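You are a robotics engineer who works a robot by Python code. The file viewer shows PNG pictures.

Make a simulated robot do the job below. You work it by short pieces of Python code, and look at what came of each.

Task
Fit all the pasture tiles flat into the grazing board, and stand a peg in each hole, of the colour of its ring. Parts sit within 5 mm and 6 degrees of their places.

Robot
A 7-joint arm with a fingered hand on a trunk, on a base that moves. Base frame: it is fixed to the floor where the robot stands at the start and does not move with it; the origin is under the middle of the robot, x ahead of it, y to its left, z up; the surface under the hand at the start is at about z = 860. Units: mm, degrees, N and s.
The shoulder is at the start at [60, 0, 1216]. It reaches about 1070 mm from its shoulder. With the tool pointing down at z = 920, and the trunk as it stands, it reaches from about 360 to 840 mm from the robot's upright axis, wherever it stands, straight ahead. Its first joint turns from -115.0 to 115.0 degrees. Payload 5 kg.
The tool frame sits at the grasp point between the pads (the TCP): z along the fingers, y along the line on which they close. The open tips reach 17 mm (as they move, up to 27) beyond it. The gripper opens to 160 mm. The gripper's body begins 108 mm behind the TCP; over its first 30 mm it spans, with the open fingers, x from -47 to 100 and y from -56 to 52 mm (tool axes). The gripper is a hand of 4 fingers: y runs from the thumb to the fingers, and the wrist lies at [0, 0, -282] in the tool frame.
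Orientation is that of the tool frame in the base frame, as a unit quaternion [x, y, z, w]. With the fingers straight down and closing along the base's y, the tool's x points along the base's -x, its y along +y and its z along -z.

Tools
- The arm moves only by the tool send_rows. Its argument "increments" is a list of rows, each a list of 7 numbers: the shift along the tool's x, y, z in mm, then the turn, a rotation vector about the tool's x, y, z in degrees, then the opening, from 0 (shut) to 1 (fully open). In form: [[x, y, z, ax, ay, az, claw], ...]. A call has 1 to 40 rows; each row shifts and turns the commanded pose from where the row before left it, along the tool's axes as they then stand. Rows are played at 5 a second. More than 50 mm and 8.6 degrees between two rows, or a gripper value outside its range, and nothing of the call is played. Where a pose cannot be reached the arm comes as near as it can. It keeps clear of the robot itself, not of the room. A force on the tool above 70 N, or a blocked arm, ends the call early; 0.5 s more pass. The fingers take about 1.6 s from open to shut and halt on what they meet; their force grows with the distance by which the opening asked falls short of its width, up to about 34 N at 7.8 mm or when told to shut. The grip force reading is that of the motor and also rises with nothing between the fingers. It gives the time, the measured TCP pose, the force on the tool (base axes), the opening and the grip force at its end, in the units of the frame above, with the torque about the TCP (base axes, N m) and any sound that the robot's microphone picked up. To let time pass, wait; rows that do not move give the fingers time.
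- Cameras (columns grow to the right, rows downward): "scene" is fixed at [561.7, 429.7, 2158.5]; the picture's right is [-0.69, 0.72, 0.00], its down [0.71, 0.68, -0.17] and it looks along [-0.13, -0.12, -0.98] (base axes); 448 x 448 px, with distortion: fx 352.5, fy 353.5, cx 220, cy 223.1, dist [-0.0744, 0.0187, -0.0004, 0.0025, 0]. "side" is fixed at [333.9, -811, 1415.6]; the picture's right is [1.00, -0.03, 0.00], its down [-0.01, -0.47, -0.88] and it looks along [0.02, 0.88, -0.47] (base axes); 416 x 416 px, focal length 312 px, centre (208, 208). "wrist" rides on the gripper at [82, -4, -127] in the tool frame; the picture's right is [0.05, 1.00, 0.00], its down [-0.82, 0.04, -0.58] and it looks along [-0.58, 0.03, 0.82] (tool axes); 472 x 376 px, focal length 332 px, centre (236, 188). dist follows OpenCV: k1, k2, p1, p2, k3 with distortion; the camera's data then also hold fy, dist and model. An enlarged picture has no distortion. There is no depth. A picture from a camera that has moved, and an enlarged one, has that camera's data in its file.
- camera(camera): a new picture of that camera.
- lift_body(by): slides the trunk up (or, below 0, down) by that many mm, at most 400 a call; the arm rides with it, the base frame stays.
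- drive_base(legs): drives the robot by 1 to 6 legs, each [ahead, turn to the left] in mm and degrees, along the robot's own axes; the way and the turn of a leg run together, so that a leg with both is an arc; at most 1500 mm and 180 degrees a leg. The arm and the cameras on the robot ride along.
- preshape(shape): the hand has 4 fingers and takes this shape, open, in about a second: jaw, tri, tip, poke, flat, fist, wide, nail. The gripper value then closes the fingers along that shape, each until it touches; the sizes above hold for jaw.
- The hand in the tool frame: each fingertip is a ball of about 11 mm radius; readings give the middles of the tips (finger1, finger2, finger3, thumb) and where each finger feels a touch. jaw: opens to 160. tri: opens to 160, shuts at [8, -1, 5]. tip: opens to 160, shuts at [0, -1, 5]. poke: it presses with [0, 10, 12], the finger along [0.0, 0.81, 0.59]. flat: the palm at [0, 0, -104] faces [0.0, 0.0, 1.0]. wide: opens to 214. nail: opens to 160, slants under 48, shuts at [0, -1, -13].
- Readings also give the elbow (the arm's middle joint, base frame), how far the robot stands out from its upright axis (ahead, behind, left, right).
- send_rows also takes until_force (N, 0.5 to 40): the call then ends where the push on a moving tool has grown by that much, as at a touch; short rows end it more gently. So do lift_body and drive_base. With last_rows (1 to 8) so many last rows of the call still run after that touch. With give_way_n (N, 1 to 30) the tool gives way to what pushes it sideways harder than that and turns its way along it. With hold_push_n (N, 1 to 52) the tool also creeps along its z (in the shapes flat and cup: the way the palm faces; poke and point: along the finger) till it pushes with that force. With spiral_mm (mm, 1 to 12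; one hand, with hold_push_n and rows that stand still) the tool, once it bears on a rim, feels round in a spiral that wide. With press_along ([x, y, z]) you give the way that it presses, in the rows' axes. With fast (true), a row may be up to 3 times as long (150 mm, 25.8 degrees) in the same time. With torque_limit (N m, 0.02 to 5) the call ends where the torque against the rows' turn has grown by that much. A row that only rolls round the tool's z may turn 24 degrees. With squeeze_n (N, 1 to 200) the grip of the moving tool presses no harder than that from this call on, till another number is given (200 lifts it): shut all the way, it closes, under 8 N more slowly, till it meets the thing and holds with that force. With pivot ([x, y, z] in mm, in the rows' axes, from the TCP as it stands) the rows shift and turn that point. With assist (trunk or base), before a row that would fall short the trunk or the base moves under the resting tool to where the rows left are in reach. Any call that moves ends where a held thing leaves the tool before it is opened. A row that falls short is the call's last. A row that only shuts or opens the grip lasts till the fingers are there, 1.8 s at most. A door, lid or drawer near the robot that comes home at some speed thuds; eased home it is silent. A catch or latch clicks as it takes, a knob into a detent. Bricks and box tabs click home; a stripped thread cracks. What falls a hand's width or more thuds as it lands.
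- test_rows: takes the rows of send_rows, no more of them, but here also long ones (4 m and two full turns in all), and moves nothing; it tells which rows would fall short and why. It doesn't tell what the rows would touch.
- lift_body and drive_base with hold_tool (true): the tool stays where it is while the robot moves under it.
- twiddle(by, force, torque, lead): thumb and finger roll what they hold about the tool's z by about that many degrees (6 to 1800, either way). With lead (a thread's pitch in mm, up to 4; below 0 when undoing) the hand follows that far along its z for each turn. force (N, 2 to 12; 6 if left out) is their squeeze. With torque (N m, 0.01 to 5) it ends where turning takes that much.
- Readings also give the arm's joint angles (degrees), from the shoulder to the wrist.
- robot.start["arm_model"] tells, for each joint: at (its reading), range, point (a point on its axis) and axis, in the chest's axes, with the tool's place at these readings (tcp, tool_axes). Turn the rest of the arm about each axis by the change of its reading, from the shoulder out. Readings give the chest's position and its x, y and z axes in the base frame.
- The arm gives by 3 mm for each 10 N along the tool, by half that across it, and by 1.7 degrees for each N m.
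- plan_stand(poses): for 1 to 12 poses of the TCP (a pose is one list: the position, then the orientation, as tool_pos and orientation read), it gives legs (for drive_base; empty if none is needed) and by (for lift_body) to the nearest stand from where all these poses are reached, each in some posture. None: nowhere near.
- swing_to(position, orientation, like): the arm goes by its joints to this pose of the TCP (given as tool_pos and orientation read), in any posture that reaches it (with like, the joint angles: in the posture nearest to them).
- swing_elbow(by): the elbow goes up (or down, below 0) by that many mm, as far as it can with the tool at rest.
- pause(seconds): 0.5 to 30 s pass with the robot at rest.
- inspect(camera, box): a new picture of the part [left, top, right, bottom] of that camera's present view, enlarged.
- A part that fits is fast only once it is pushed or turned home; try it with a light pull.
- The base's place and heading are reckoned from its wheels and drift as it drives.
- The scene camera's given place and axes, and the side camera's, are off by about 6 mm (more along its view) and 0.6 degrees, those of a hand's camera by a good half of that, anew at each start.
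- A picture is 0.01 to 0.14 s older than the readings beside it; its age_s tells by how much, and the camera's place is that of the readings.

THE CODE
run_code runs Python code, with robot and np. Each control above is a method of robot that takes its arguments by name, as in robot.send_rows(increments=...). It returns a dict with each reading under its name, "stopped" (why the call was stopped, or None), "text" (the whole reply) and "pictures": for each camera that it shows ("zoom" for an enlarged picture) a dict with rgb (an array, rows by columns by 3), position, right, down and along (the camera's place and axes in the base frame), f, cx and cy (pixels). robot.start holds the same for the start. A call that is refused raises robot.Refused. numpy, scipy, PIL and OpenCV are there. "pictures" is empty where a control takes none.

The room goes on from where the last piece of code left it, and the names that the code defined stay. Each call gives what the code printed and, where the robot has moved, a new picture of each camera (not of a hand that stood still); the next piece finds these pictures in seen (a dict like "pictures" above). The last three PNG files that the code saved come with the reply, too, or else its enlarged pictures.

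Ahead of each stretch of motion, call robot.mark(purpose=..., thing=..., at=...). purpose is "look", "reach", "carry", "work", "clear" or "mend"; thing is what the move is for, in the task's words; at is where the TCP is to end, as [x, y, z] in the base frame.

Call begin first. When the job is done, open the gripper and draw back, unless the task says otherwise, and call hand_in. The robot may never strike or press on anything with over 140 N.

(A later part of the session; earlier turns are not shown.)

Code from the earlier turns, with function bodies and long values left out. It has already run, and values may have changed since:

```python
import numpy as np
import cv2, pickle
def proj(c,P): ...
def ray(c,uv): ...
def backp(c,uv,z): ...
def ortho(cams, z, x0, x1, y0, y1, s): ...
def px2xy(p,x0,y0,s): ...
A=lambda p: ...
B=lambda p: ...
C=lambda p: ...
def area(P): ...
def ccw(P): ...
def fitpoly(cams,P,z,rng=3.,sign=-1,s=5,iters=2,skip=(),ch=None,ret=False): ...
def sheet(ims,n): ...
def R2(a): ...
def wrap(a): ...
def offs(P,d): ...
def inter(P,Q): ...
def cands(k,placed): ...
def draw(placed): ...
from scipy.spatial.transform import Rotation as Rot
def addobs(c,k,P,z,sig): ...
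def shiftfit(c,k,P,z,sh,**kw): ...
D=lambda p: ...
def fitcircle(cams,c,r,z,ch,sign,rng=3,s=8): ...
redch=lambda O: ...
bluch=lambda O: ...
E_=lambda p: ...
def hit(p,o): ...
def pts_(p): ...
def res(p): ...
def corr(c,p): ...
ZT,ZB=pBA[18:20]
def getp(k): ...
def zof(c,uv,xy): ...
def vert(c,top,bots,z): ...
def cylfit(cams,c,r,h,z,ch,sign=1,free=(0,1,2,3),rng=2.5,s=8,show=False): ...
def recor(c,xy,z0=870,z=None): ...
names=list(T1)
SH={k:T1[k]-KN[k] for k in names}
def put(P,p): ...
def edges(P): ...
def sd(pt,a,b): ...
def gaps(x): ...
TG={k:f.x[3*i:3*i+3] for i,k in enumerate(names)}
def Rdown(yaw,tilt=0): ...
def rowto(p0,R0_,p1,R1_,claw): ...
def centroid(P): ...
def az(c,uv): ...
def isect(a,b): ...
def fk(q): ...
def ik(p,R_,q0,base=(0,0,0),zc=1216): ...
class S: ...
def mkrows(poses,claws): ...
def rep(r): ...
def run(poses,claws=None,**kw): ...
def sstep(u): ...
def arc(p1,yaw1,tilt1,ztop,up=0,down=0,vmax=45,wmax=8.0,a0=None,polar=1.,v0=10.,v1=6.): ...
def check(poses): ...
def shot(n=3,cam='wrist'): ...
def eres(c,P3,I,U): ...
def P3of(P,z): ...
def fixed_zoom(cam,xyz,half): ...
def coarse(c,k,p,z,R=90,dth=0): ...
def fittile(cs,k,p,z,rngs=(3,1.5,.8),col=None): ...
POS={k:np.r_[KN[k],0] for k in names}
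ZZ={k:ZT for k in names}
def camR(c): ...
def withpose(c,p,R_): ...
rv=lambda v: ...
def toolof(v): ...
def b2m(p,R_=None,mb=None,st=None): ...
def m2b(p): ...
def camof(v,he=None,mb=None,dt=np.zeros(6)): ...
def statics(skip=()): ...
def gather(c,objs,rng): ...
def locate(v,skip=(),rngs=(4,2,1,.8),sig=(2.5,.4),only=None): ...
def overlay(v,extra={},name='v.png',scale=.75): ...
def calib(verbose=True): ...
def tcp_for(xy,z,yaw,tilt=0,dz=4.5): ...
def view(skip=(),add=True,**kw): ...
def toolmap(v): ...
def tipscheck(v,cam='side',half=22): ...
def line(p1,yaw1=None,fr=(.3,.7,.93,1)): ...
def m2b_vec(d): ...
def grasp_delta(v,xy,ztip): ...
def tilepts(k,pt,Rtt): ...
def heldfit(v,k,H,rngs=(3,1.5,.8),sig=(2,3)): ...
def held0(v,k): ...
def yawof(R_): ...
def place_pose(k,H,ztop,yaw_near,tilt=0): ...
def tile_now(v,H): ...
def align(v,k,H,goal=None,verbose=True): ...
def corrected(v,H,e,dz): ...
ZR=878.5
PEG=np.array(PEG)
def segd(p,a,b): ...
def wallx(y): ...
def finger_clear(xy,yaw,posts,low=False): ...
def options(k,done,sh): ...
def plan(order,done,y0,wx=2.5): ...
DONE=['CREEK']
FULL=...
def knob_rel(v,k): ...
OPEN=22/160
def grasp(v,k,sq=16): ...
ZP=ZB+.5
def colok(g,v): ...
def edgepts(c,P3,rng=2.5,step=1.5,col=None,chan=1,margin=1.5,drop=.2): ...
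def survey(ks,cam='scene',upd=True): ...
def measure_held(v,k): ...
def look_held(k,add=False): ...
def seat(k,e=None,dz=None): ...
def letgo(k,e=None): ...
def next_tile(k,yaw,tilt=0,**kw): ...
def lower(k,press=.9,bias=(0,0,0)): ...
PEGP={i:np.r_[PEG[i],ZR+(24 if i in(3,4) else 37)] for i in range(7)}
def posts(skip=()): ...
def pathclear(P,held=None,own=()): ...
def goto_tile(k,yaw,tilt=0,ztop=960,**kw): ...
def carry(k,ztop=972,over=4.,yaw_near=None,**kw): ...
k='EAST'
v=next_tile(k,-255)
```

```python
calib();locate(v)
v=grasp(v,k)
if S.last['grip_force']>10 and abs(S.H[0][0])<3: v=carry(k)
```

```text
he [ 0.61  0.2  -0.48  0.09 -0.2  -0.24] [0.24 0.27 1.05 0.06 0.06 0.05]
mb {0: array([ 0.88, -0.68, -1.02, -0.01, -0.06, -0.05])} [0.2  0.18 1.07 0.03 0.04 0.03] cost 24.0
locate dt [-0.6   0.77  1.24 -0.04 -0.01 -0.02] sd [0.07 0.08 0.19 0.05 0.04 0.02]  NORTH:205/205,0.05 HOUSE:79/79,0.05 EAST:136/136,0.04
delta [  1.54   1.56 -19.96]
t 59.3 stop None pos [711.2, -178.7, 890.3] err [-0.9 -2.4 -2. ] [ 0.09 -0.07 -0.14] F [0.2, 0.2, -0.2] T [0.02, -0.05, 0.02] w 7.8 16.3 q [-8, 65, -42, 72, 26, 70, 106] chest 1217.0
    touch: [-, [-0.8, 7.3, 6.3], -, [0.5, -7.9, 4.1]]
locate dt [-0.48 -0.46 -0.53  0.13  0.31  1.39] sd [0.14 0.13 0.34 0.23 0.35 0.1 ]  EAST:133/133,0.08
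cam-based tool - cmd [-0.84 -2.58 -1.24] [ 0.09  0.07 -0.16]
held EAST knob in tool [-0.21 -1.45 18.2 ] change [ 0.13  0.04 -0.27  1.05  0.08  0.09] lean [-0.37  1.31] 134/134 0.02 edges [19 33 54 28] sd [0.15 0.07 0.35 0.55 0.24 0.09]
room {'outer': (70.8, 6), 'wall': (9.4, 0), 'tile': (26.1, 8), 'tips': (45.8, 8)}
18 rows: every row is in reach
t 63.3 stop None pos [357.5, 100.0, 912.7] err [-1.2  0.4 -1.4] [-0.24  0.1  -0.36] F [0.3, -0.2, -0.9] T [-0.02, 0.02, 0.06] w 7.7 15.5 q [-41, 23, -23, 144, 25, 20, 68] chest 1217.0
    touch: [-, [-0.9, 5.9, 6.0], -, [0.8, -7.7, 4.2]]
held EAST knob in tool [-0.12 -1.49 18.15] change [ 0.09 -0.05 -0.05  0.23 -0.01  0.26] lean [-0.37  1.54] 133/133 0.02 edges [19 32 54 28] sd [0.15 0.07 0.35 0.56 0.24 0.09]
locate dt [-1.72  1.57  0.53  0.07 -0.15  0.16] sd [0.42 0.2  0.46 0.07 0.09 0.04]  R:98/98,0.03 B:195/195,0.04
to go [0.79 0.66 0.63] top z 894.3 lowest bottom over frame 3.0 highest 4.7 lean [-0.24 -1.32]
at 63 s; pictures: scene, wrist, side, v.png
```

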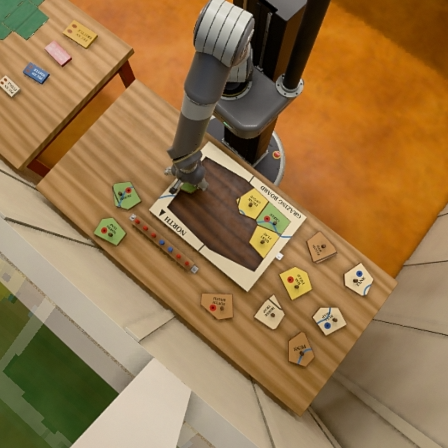

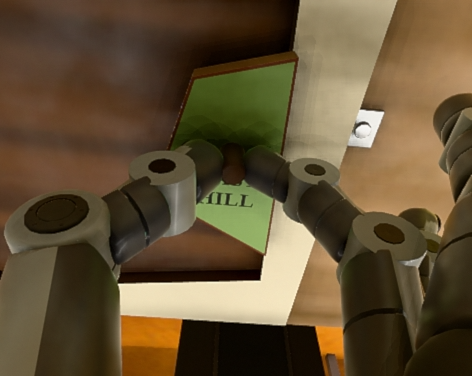

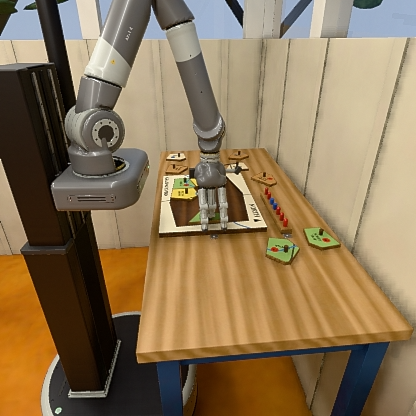

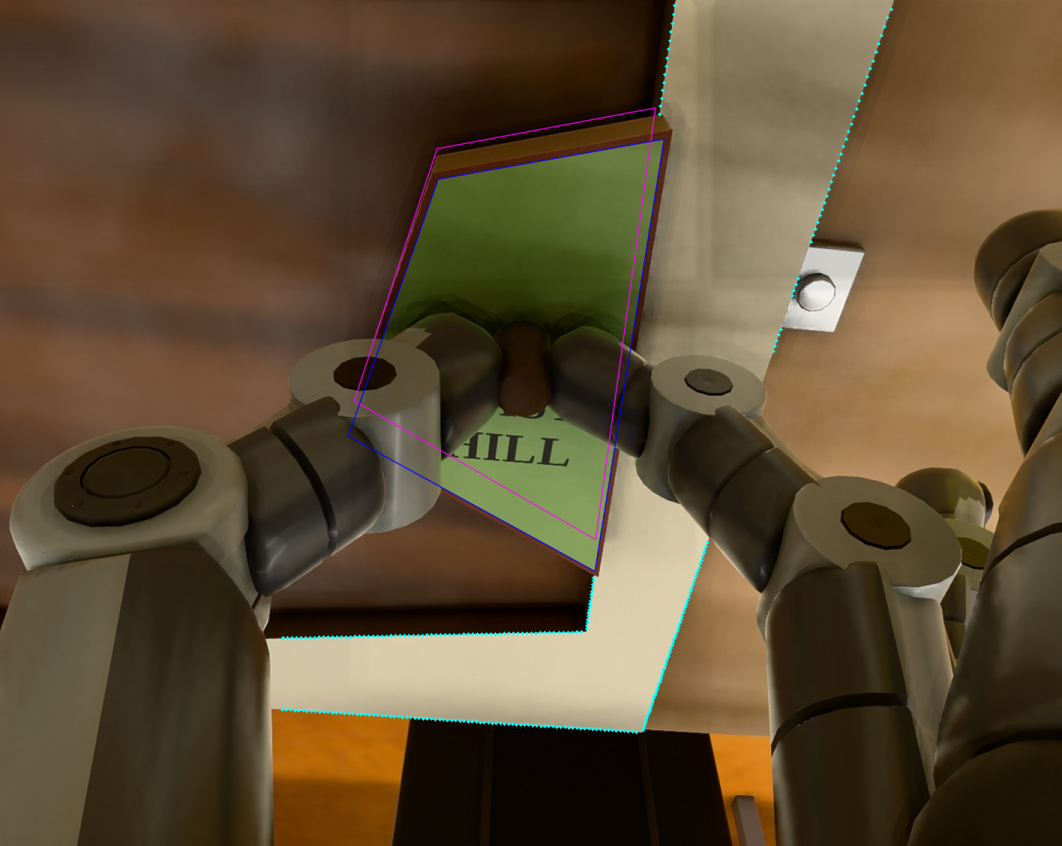

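```python
v=lower(k,bias=(-.6,0,0))
```

```text
t 65.2 stop None pos [359.6, 100.4, 898.0] err [ 0.7 -0.  -0.7] [-0.12  0.11  0.03] F [-0.6, 1.7, 1.3] T [-0.05, -0.02, 0.0] w 7.7 16.3 q [-37, 25, -20, 144, 28, 17, 65] chest 1217.1
    touch: [-, [-0.8, 5.1, 5.9], -, [0.1, -6.8, 3.6]]
held EAST knob in tool [-0.13 -1.27 17.94] change [-0.    0.22 -0.21 -1.06 -0.23  0.15] lean [-0.15  0.48] 132/132 0.02 edges [19 32 53 28] sd [0.15 0.07 0.35 0.57 0.24 0.09]
locate dt [-0.38  0.15  0.88  0.06 -0.07  0.11] sd [0.41 0.14 0.33 0.07 0.07 0.04]  R:162/162,0.03 B:197/197,0.04
to go [-0.09  0.07 -0.19] top z 880.1 lowest bottom over frame -10.5 highest -10.0 lean [-0.17 -0.24]
at 65 s; pictures: scene, wrist, side, v.png
```

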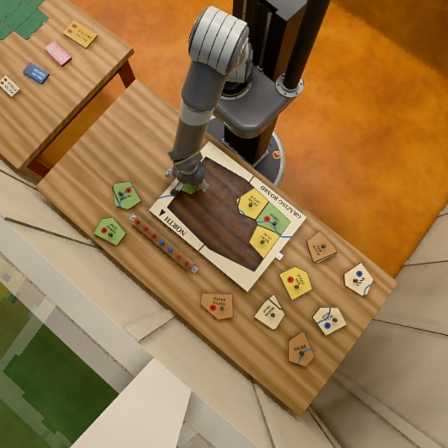

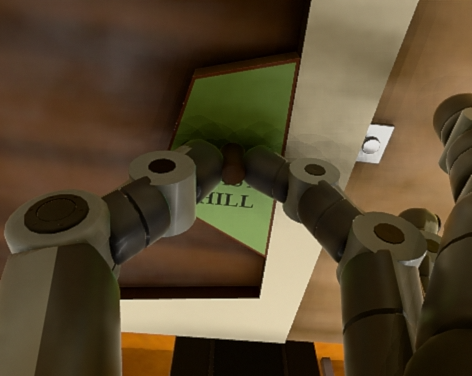

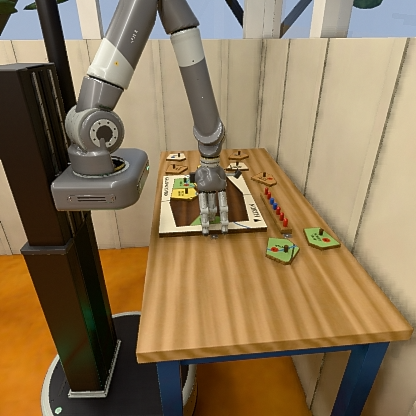

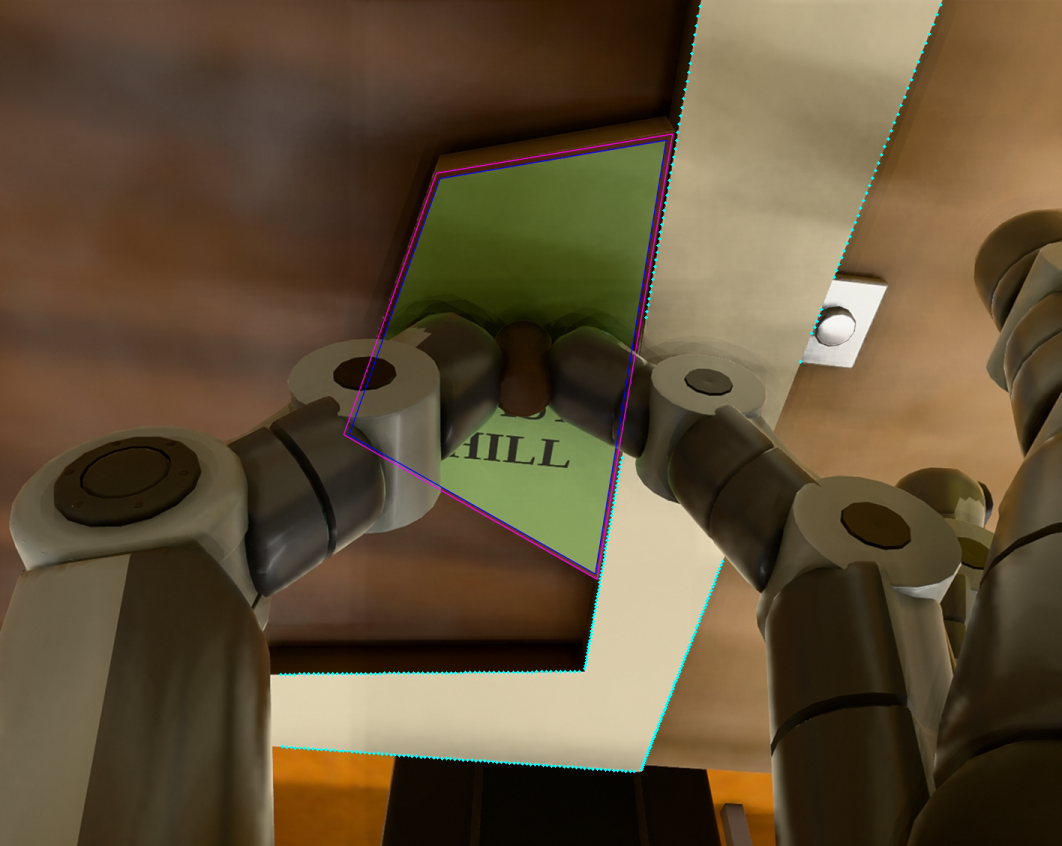

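```python
letgo(k)
k='HOUSE';v=next_tile(k,-150,ztop=950,polar=0)
```

```text
t 66.7 stop None pos [359.5, 100.4, 897.8] err [ 0.6 -0.  -0.9] [-0.12  0.11  0.03] F [-0.7, 0.5, -0.3] T [-0.01, 0.0, -0.01] w 24.2 14.3 q [-37, 25, -20, 144, 29, 17, 65] chest 1217.0
  HOUSE moved [ 0.   -0.   -0.01]  0.82 0.1
room {'outer': (43.5, 6), 'tips': (79.5, 11)}
12 rows: every row is in reach
t 69.5 stop None pos [574.2, -74.6, 911.7] err [-0.6 -1.2  0.2] [ 0.05  0.25 -0.2 ] F [-0.1, -0.6, -0.1] T [0.02, 0.0, 0.01] w 21.9 0.1 q [-8, 40, -20, 108, 11, 42, 23] chest 1217.0
  EAST moved [-0.47  1.72  0.16] off place [-0.39  1.65  0.36] 0.97 0.04
  HOUSE moved [-0.    0.02 -0.  ]  0.66 0.1
locate dt [-1.06 -0.32 -0.91  0.07  0.11  0.09] sd [0.18 0.16 0.27 0.18 0.3  0.14]  HOUSE:142/142,0.05
cam-based tool - cmd [-0.01 -1.9   0.08] [-0.08  0.36 -0.37]
knob in tool [ 2.88 -2.29 38.47]
at 69 s; pictures: scene, wrist, side, v.png
```

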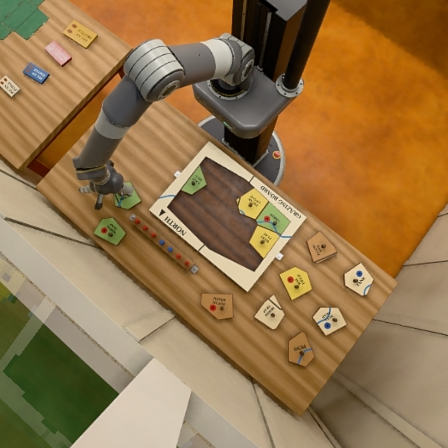

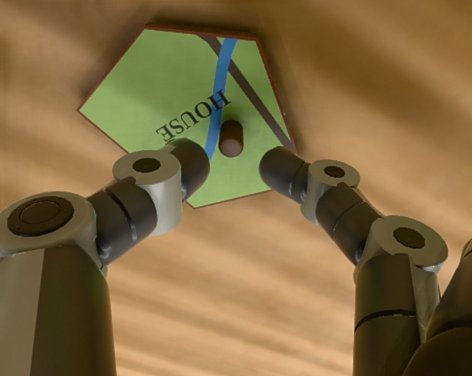

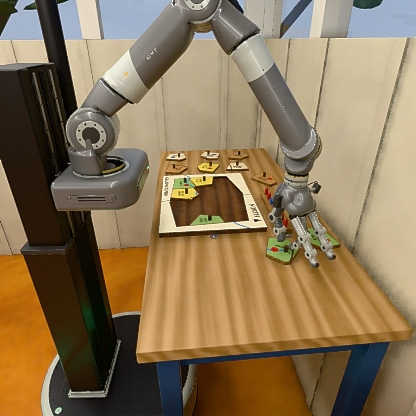

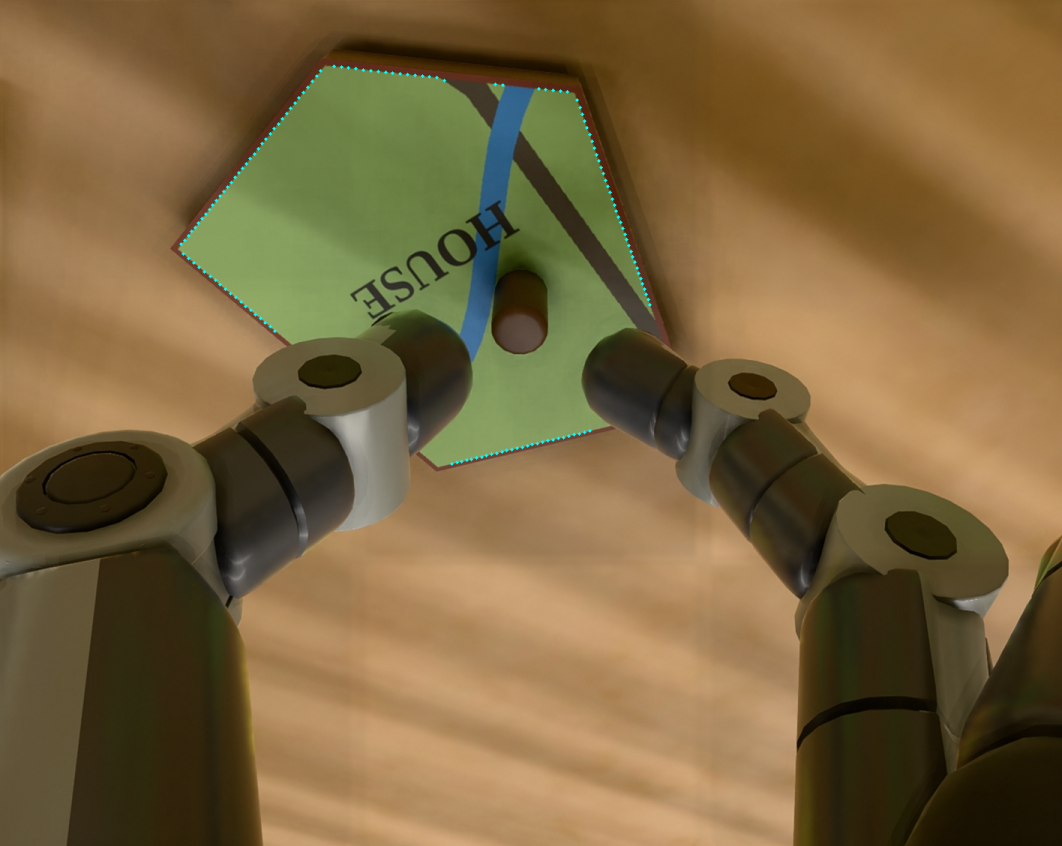

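```python
GH=15.3;REL=18/160
calib();locate(v)
v=grasp(v,k)
if S.last['grip_force']>10 and abs(S.H[0][0])<3: v=carry(k)
```

```text
he [ 0.36  0.1  -0.15  0.1  -0.21 -0.27] [0.22 0.25 1.05 0.05 0.05 0.05]
mb {0: array([ 0.75, -0.48, -0.76, -0.01, -0.05, -0.06])} [0.19 0.17 1.06 0.03 0.04 0.03] cost 37.0
locate dt [-0.6  -0.41 -0.82  0.07  0.11  0.07] sd [0.18 0.17 0.27 0.18 0.3  0.14]  HOUSE:142/142,0.05
delta [  0.81   2.17 -18.49]
t 71.6 stop None pos [576.3, -70.8, 892.9] err [ 0.6  0.4 -0.1] [-0.03  0.11 -0.2 ] F [0.5, 0.0, 0.1] T [0.01, -0.01, -0.02] w 8.4 16.2 q [-8, 42, -20, 108, 13, 40, 24] chest 1217.0
    touch: [-, [0.0, 6.7, 6.6], -, [1.1, -5.9, 3.8]]
locate dt [-0.26 -1.74 -1.51 -0.38  0.03  0.14] sd [0.11 0.11 0.25 0.16 0.27 0.16]  HOUSE:140/140,0.05
cam-based tool - cmd [-0.02  0.38  0.28] [-0.09  0.19 -0.35]
held HOUSE knob in tool [-0.08 -0.46 19.8 ] change [-0.03  0.01  0.01  0.09  0.03  0.07] lean [-0.41  0.42] 139/139 0.04 edges [ 0 29 23 37 15 35] sd [0.14 0.07 0.32 0.28 0.31 0.18]
room {'tips': (49.5, 7), 'tile': (22.2, 6), 'outer': (39.9, 9)}
22 rows: every row is in reach
t 76.5 stop None pos [355.5, 272.9, 913.6] err [-2.   1.7 -1.8] [-0.08  0.14 -0.33] F [-0.6, -0.3, -1.7] T [-0.01, -0.01, -0.01] w 8.6 16.2 q [-36, 27, 7, 130, -16, 27, -15] chest 1217.0
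    touch: [-, [-0.6, 6.4, 6.5], -, [1.1, -6.4, 4.1]]
held HOUSE knob in tool [ 1.000e-02 -6.100e-01  1.953e+01] change [ 0.09 -0.14 -0.27  1.05  0.02  0.2 ] lean [-0.43  1.46] 138/138 0.04 edges [ 0 29 22 37 15 35] sd [0.13 0.07 0.31 0.29 0.31 0.18]
locate dt [ 0.49  0.63 -0.28 -0.09  0.14  0.05] sd [0.11 0.15 0.28 0.06 0.08 0.07]  PECAN:34/35,0.02 EAST:6/6,0.01 R:130/130,0.02 B:136/136,0.02
to go [ 0.9  -0.42  0.64] top z 894.4 lowest bottom over frame 2.8 highest 6.3 lean [1.22 1.04]
at 76 s; pictures: scene, wrist, side, v.png
```

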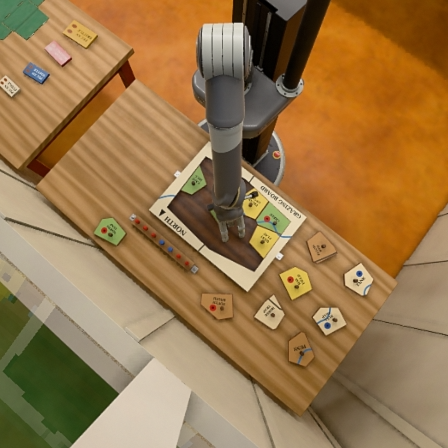

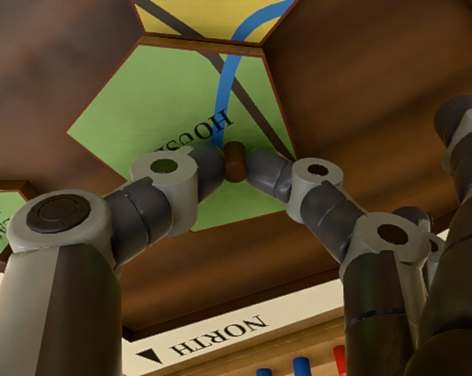

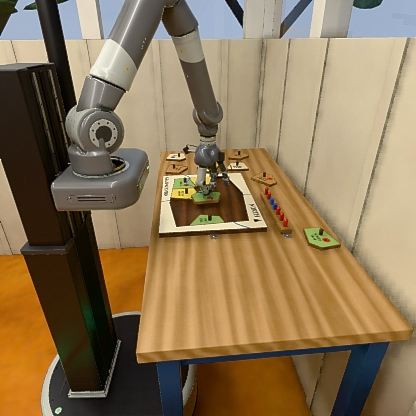

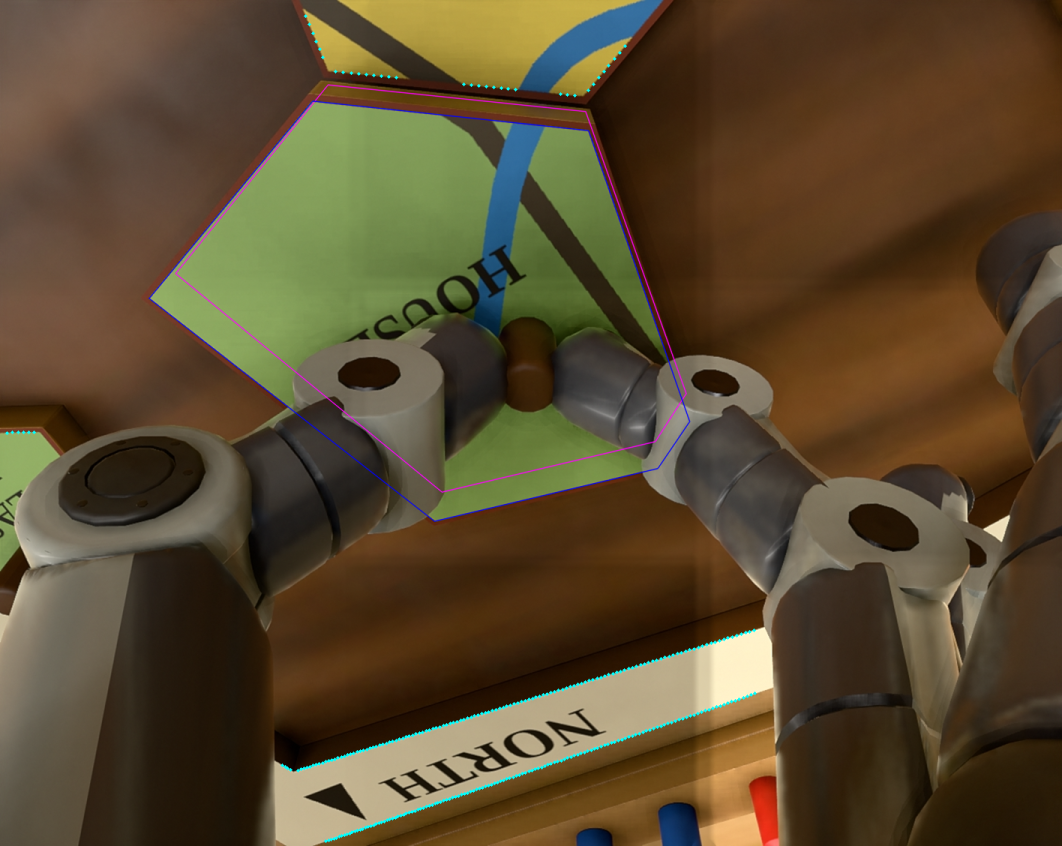

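```python
def lagbias(g=.5):
    err=np.array(S.last['tool_pos'])-S.p;e2=toolof(S.v)[0]-S.p;m=(err+e2)[:2]/2;print('lag',m.round(2));return np.r_[g*m,0]
v=lower(k,bias=lagbias())
```

```text
lag [-1.58  0.81]
t 78.4 stop None pos [357.3, 269.6, 899.8] err [-0.1 -1.4 -0.1] [0.14 0.08 0.09] F [-1.0, 0.1, 1.2] T [0.03, 0.0, 0.01] w 9.0 15.9 q [-36, 30, 7, 130, -16, 25, -14] chest 1217.1
    touch: [-, [-0.4, 6.9, 5.9], -, [0.3, -5.8, 4.3]]
held HOUSE knob in tool [-0.09 -0.29 19.41] change [-0.1   0.32 -0.12 -1.41 -0.34 -0.33] lean [-0.09  0.06] 139/139 0.04 edges [ 0 29 23 37 15 35] sd [0.14 0.07 0.32 0.28 0.32 0.18]
locate dt [ 0.54 -0.75 -0.11 -0.01  0.1  -0.03] sd [0.15 0.29 0.33 0.17 0.11 0.24]  PECAN:36/36,0.02 R:124/124,0.01 B:100/100,0.02
to go [-0.39  0.24 -0.71] top z 879.9 lowest bottom over frame -10.6 highest -10.3 lean [ 0.11 -0.06]
at 78 s; pictures: scene, wrist, side, v.png
```

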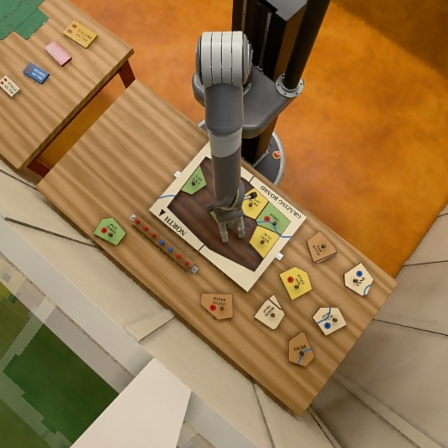

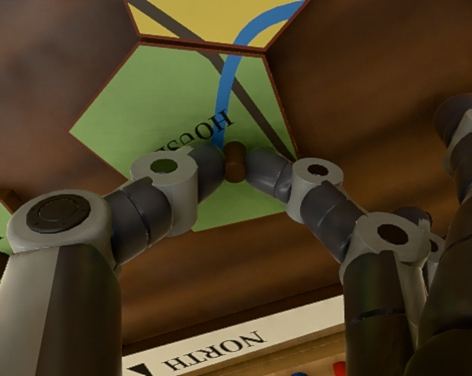

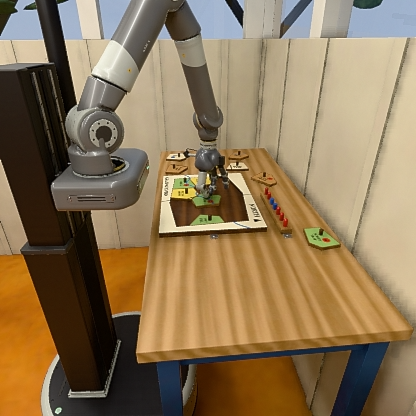

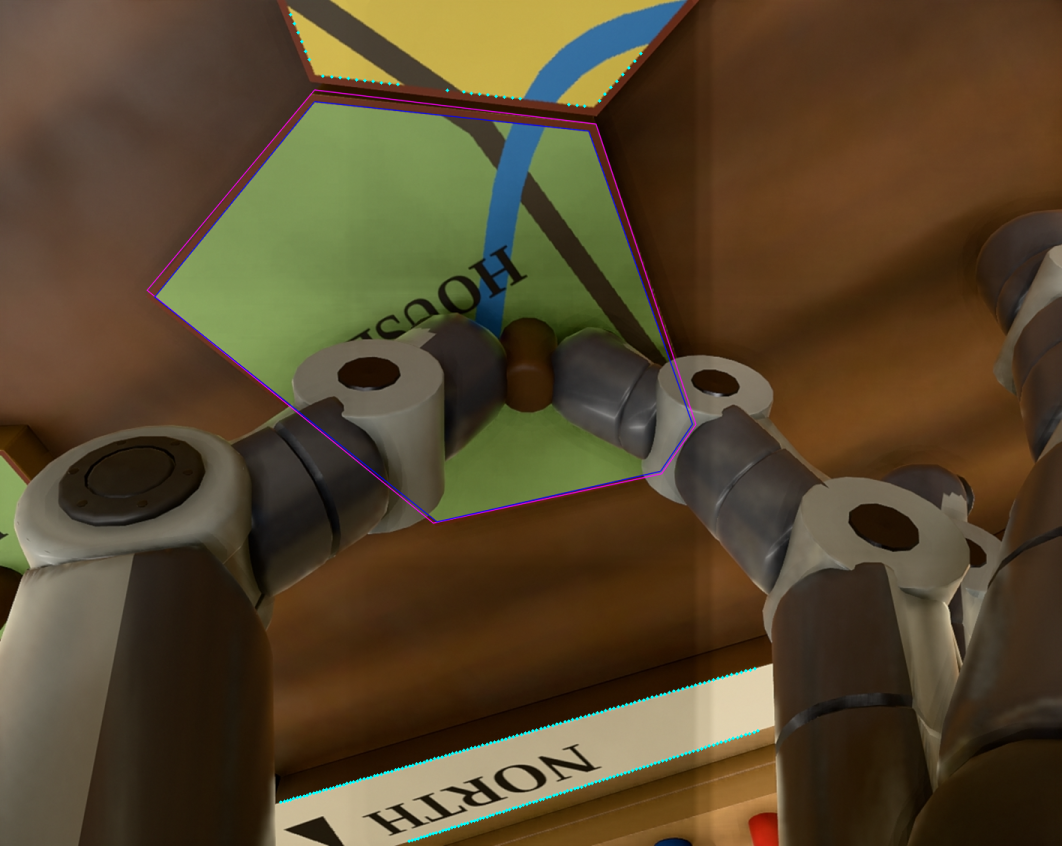

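```python
def lagbias(g=.5):
    err=np.array(S.last['tool_pos'])-S.p;p2,R2_=toolof(S.v);m=(err+p2-S.p)[:2]/2;Rc=Rdown(S.yaw,S.tilt).inv()
    a=np.degrees((Rot.from_quat(S.last['orientation'])*Rc).as_rotvec()[2]+(R2_*Rc).as_rotvec()[2])/2+.07
    print('lag',m.round(2),round(a,2));return np.r_[g*m,.7*a]
def letgo(k,e=None):
    robot.mark(purpose='clear',thing=FULL[k]+' tile',at=[float(x) for x in S.p+[0,0,22]])
    POS[k]=TG[k]-S.e+(0 if e is None else e);ZZ[k]=ZP
    if k not in DONE: DONE.append(k)
    if e is None: run([(S.p,S.yaw,S.tilt)],[REL])
    else:
        p1,y1=corrected(S.v,S.H,e,0);run([(p1,y1,S.tilt)]*3,[0,0,REL])
def goto_tile(k,yaw,tilt=0,ztop=960,**kw):
    p1=tcp_for(POS[k],ZT+GH+20,yaw,tilt,dz=5);P=arc(p1,yaw,tilt,ztop,up=20,down=5,**kw)
    if pathclear(P,own=[k,DONE[-1]])<4 or not check(P): return None
    robot.mark(purpose='reach',thing=FULL[k]+' tile',at=[float(x) for x in p1-[0,0,20]]);return run(P,[S.claw]*3+[OPEN]*(len(P)-3))
letgo(k,np.array([-.4,.3,-.6]))
k='NORTH';v=next_tile(k,8,-6,ztop=965,polar=0)
```

```text
t 80.2 stop None pos [357.4, 269.8, 899.8] err [ 0.4 -1.5 -0.1] [-0.11  0.03  0.1 ] F [-0.1, -1.1, -0.8] T [0.01, 0.03, 0.02] w 17.1 0.1 q [-36, 30, 7, 130, -16, 25, -14] chest 1217.0
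  NORTH moved [ 0. -0. -0.]  0.97 0.06
room {'outer': (33.0, 11), 'tips': (31.0, 10), 'wall': (19.3, 15)}
16 rows: every row is in reach
t 83.8 stop None pos [707.5, 13.9, 909.4] err [-0.  -0.3 -2.8] [-0.05 -0.21 -0.19] F [0.8, 0.5, -0.7] T [0.03, -0.04, 0.01] w 21.2 0.0 q [8, 49, 13, 88, -27, 46, -99] chest 1217.0
  HOUSE moved [ 0.46 -0.26  0.39] off place [ 0.45 -0.2   0.5 ] 0.82 0.07
  NORTH moved [0. 0. 0.]  0 9
locate dt [-0.34 -0.24 -0.22  0.02  0.01 -0.01] sd [0.15 0.23 0.17 0.25 0.25 0.14]  NORTH:143/143,0.02
cam-based tool - cmd [-0.16 -0.7  -1.16] [-0.03 -0.06 -0.35]
knob in tool [ 3.59 -0.12 38.8 ]
at 84 s; pictures: scene, wrist, side, v.png
```

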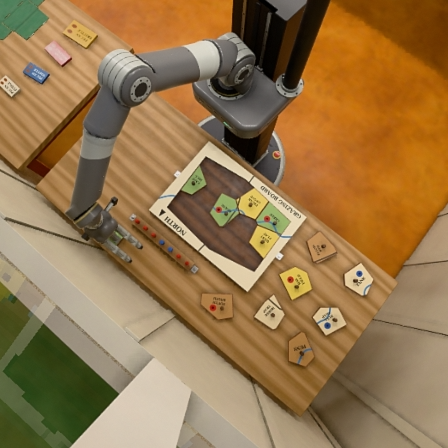

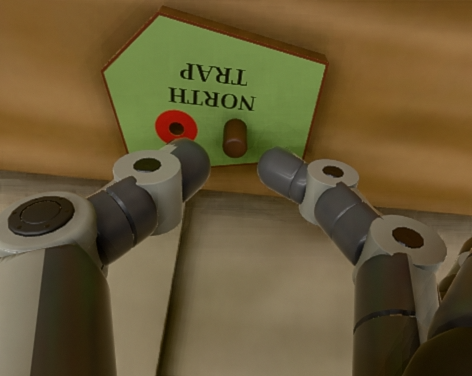

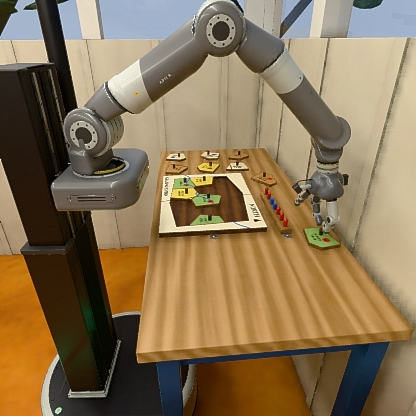

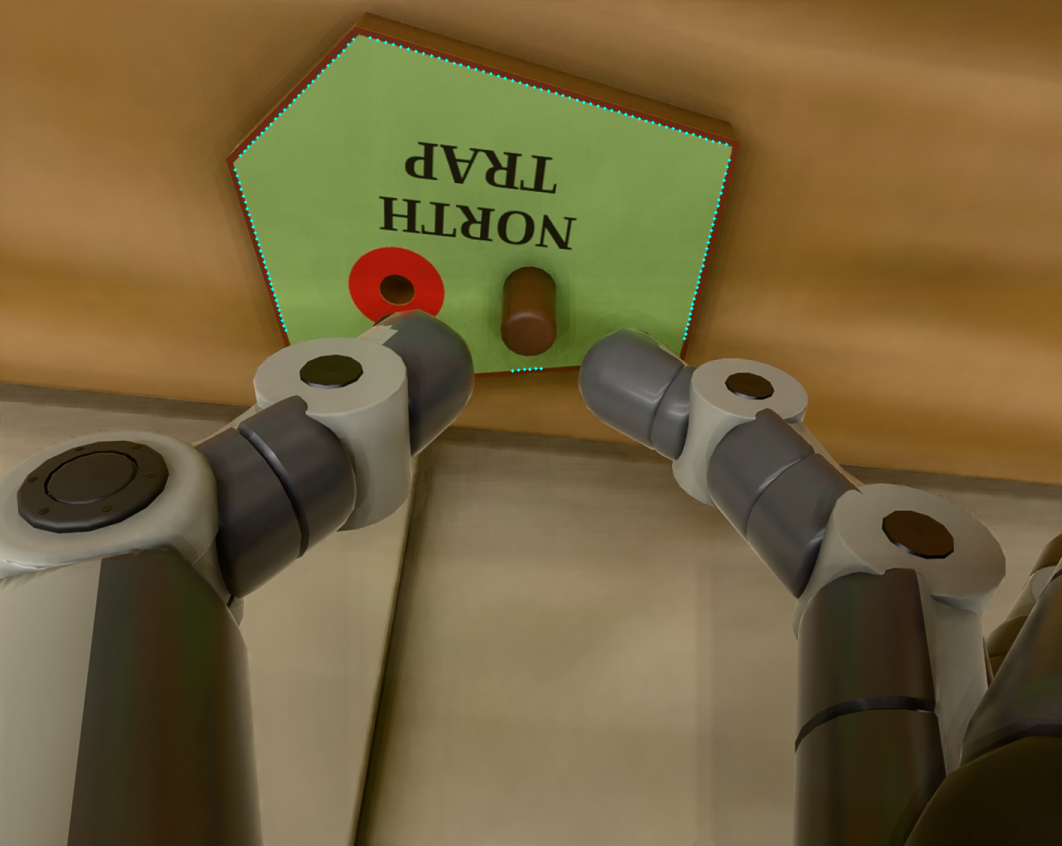

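```python
calib();locate(v)
v=grasp(v,k)
if S.last['grip_force']>10 and abs(S.H[0][0]-1.5)<3: v=carry(k,polar=.5)
```

```text
he [ 0.36  0.23 -0.32  0.13 -0.21 -0.28] [0.19 0.22 1.01 0.05 0.05 0.04]
mb {0: array([ 0.79, -0.44, -1.02, -0.02, -0.04, -0.08])} [0.16 0.15 1.02 0.03 0.03 0.03] cost 39.3
locate dt [-0.3  -0.27 -0.1   0.05  0.   -0.01] sd [0.15 0.23 0.17 0.25 0.25 0.14]  NORTH:143/143,0.02
delta [  0.46   1.01 -18.44]
t 86.4 stop None pos [708.5, 14.9, 892.3] err [ 0.5 -0.3 -1.5] [-0.05 -0.21 -0.19] F [0.3, -0.7, -0.1] T [0.03, 0.01, -0.01] w 7.9 15.7 q [8, 51, 13, 87, -27, 44, -98] chest 1217.0
    touch: [-, [2.0, 5.7, 6.6], -, [1.2, -6.2, 3.5]]
locate dt [-1.37 -1.29 -0.78  0.59  0.11 -0.48] sd [0.1  0.16 0.17 0.26 0.23 0.16]  NORTH:134/134,0.05
cam-based tool - cmd [ 2.14 -0.25 -0.53] [-0.02 -0.18 -0.46]
held NORTH knob in tool [ 3.36 -0.41 20.12] change [-0.02  0.07  0.08  0.31  0.01  0.02] lean [-6.17  0.84] 135/135 0.02 edges [24  8 27 51 25] sd [0.09 0.09 0.17 0.32 0.28 0.16]
room {'wall': (18.7, 0), 'outer': (36.5, 8), 'tips': (37.9, 10), 'tile': (21.4, 11)}
19 rows: every row is in reach
t 90.6 stop None pos [431.7, 447.8, 914.8] err [ 2.   2.  -1.5] [ 0.01 -0.09 -0.18] F [-0.1, 0.3, -0.7] T [0.01, -0.02, 0.03] w 7.6 16.6 q [-44, 42, 11, 100, -30, 41, -39] chest 1217.2
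    touch: [-, [1.2, 7.6, 6.2], -, [1.1, -5.7, 3.5]]
held NORTH knob in tool [ 3.04 -0.44 20.16] change [-0.32 -0.03  0.04  0.69 -0.88 -0.43] lean [-5.29  1.56] 134/134 0.02 edges [23  8 27 51 25] sd [0.09 0.09 0.17 0.34 0.28 0.16]
locate dt [ 0.22 -0.34 -0.72  0.17 -0.03 -0.  ] sd [0.11 0.13 0.21 0.05 0.05 0.03]  WEST:58/58,0.04 SOUTH:192/192,0.04 R:62/62,0.11 B:113/113,0.03
to go [-2.06 -1.03 -0.04] top z 893.6 lowest bottom over frame 1.7 highest 5.3 lean [-1.03  1.3 ]
at 91 s; pictures: scene, wrist, side, v.png
```

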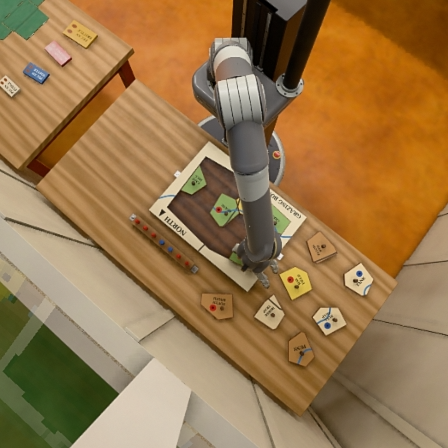

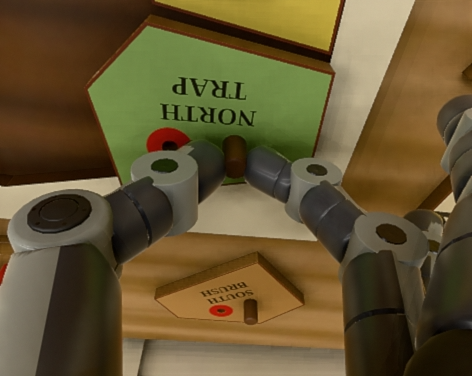

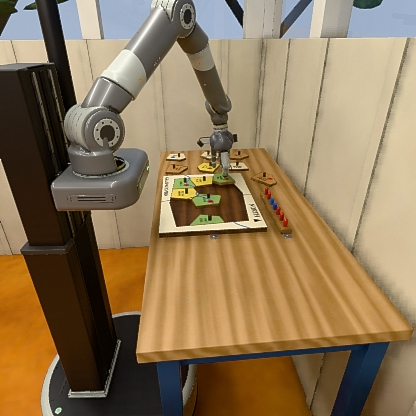

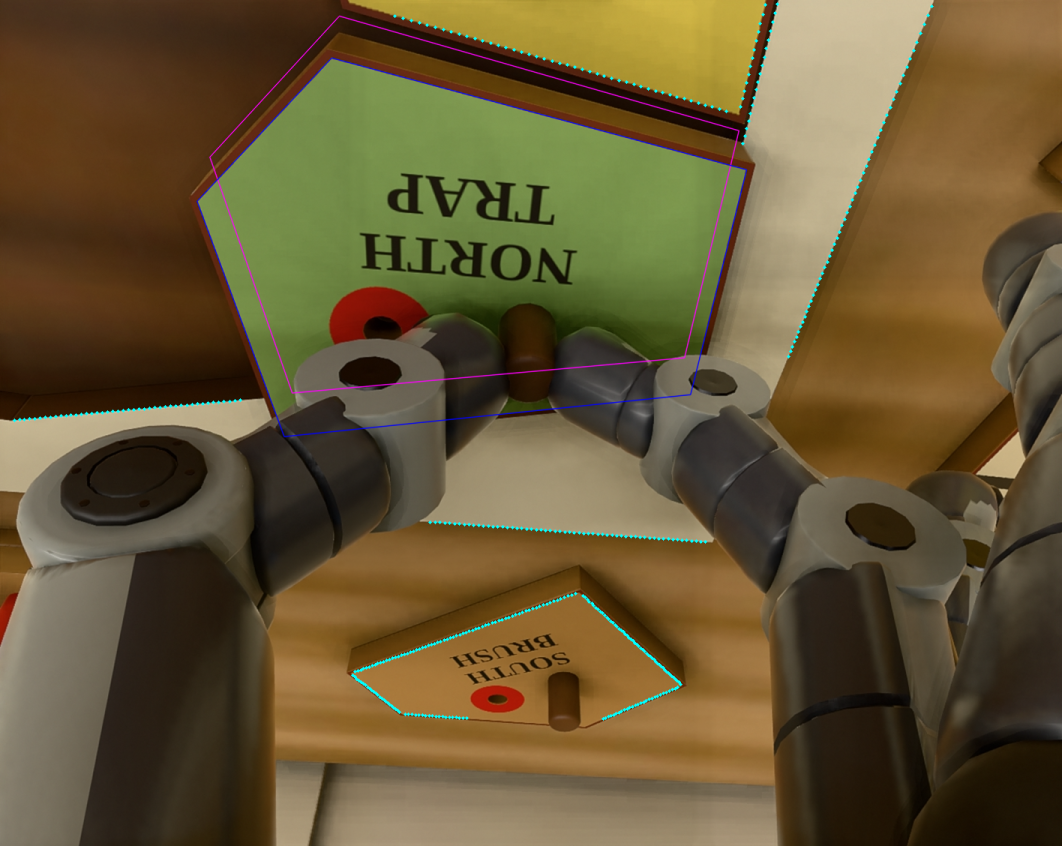

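```python
def ease(k,dz=0,bias=None):
    e=S.e+(lagbias() if bias is None else bias);p1,y1=corrected(S.v,S.H,e,dz);run(line(p1,y1,fr=(.6,1)));return look_held(k)
v=ease(k,-.3,lagbias(.3))
```

```text
lag [1.71 1.67] -0.17
t 91.1 stop None pos [429.4, 446.2, 913.9] err [ 1.2  1.  -2.1] [ 0.12 -0.08 -0.02] F [-0.5, -0.8, -0.2] T [0.0, -0.04, 0.0] w 7.6 15.9 q [-44, 42, 10, 101, -30, 41, -39] chest 1217.2
    touch: [-, [0.4, 7.2, 5.4], -, [1.5, -5.9, 2.8]]
held NORTH knob in tool [ 3.04 -0.45 20.16] change [ 0.   -0.    0.    0.01  0.01 -0.  ] lean [-5.29  1.58] 134/134 0.02 edges [23  8 27 51 25] sd [0.09 0.09 0.17 0.33 0.28 0.16]
locate dt [ 0.24  0.27  0.01  0.05 -0.01 -0.  ] sd [0.11 0.14 0.21 0.05 0.05 0.03]  WEST:64/64,0.04 SOUTH:186/186,0.03 R:57/57,0.11 B:117/117,0.04
to go [-0.52  0.21 -0.04] top z 892.9 lowest bottom over frame 1.0 highest 4.5 lean [-1.03  1.28]
at 91 s; pictures: scene, wrist, side, v.png
```

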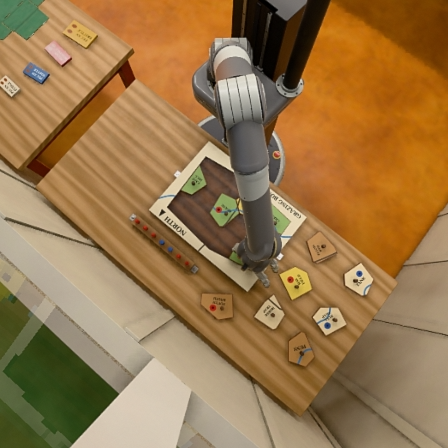

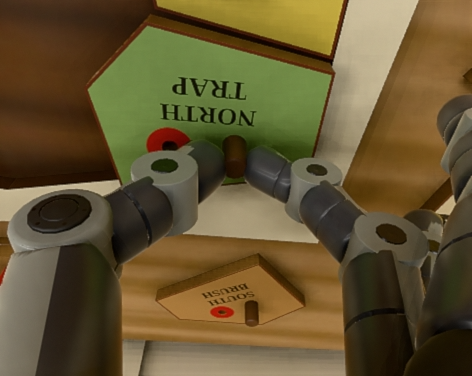

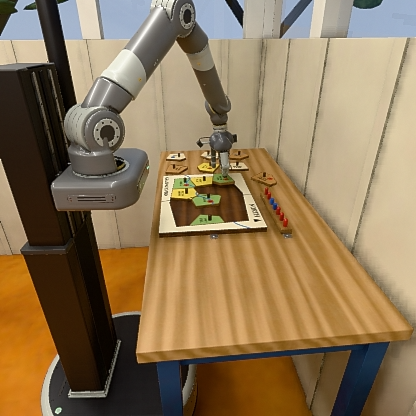

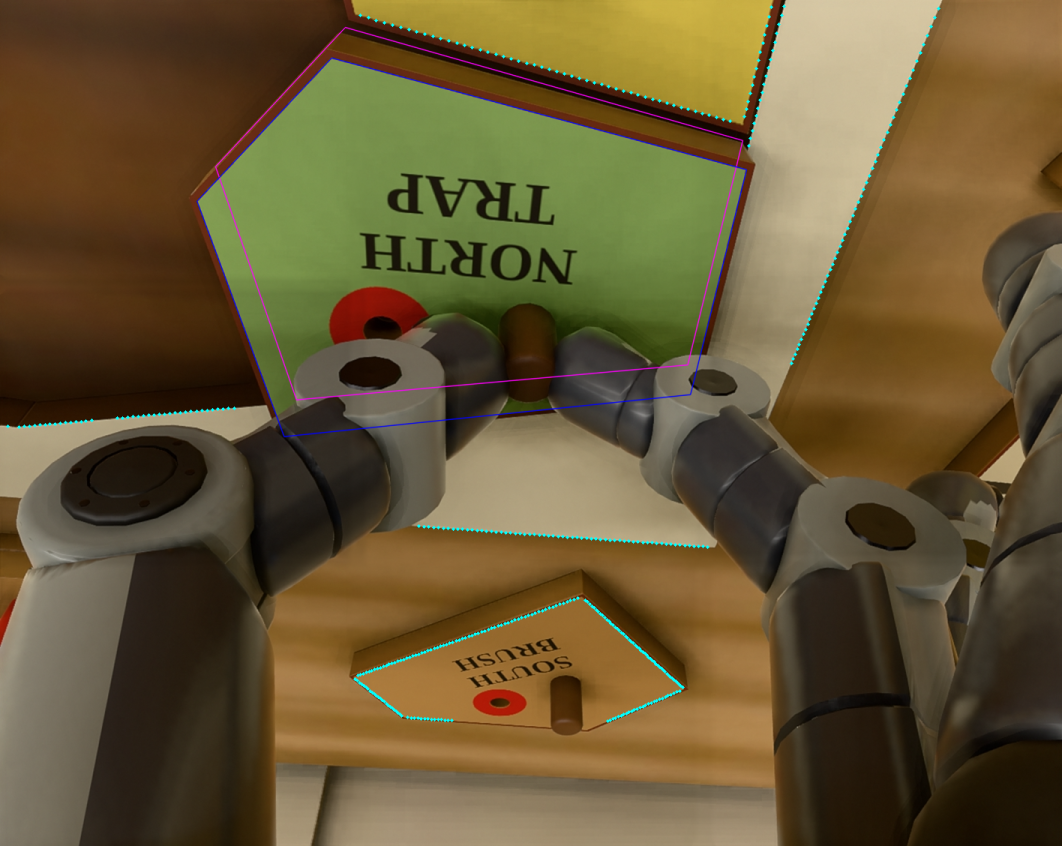

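```python
v=lower(k,bias=(-.1,0,0))
```

```text
t 93.0 stop None pos [428.5, 446.6, 900.9] err [ 0.8  1.4 -1.1] [-0.    0.03  0.01] F [1.4, 0.4, -0.8] T [0.03, -0.03, 0.0] w 7.6 16.1 q [-45, 43, 10, 101, -30, 39, -38] chest 1217.2
    touch: [-, [0.7, 6.8, 6.3], -, [0.6, -6.4, 4.1]]
held NORTH knob in tool [ 3.18 -0.38 20.14] change [ 0.14  0.07 -0.03 -0.23  0.5   0.17] lean [-5.79  1.34] 135/135 0.02 edges [24  8 27 51 25] sd [0.09 0.09 0.17 0.33 0.28 0.16]
locate dt [-0.13 -0.32 -0.39  0.1   0.03  0.03] sd [0.28 0.18 0.31 0.05 0.05 0.04]  WEST:19/19,0.03 SOUTH:222/222,0.04 R:59/59,0.03 B:129/129,0.05
to go [0.66 0.47 0.01] top z 880.5 lowest bottom over frame -10.8 highest -8.5 lean [-0.4   1.09]
at 93 s; pictures: scene, wrist, side, v.png
```

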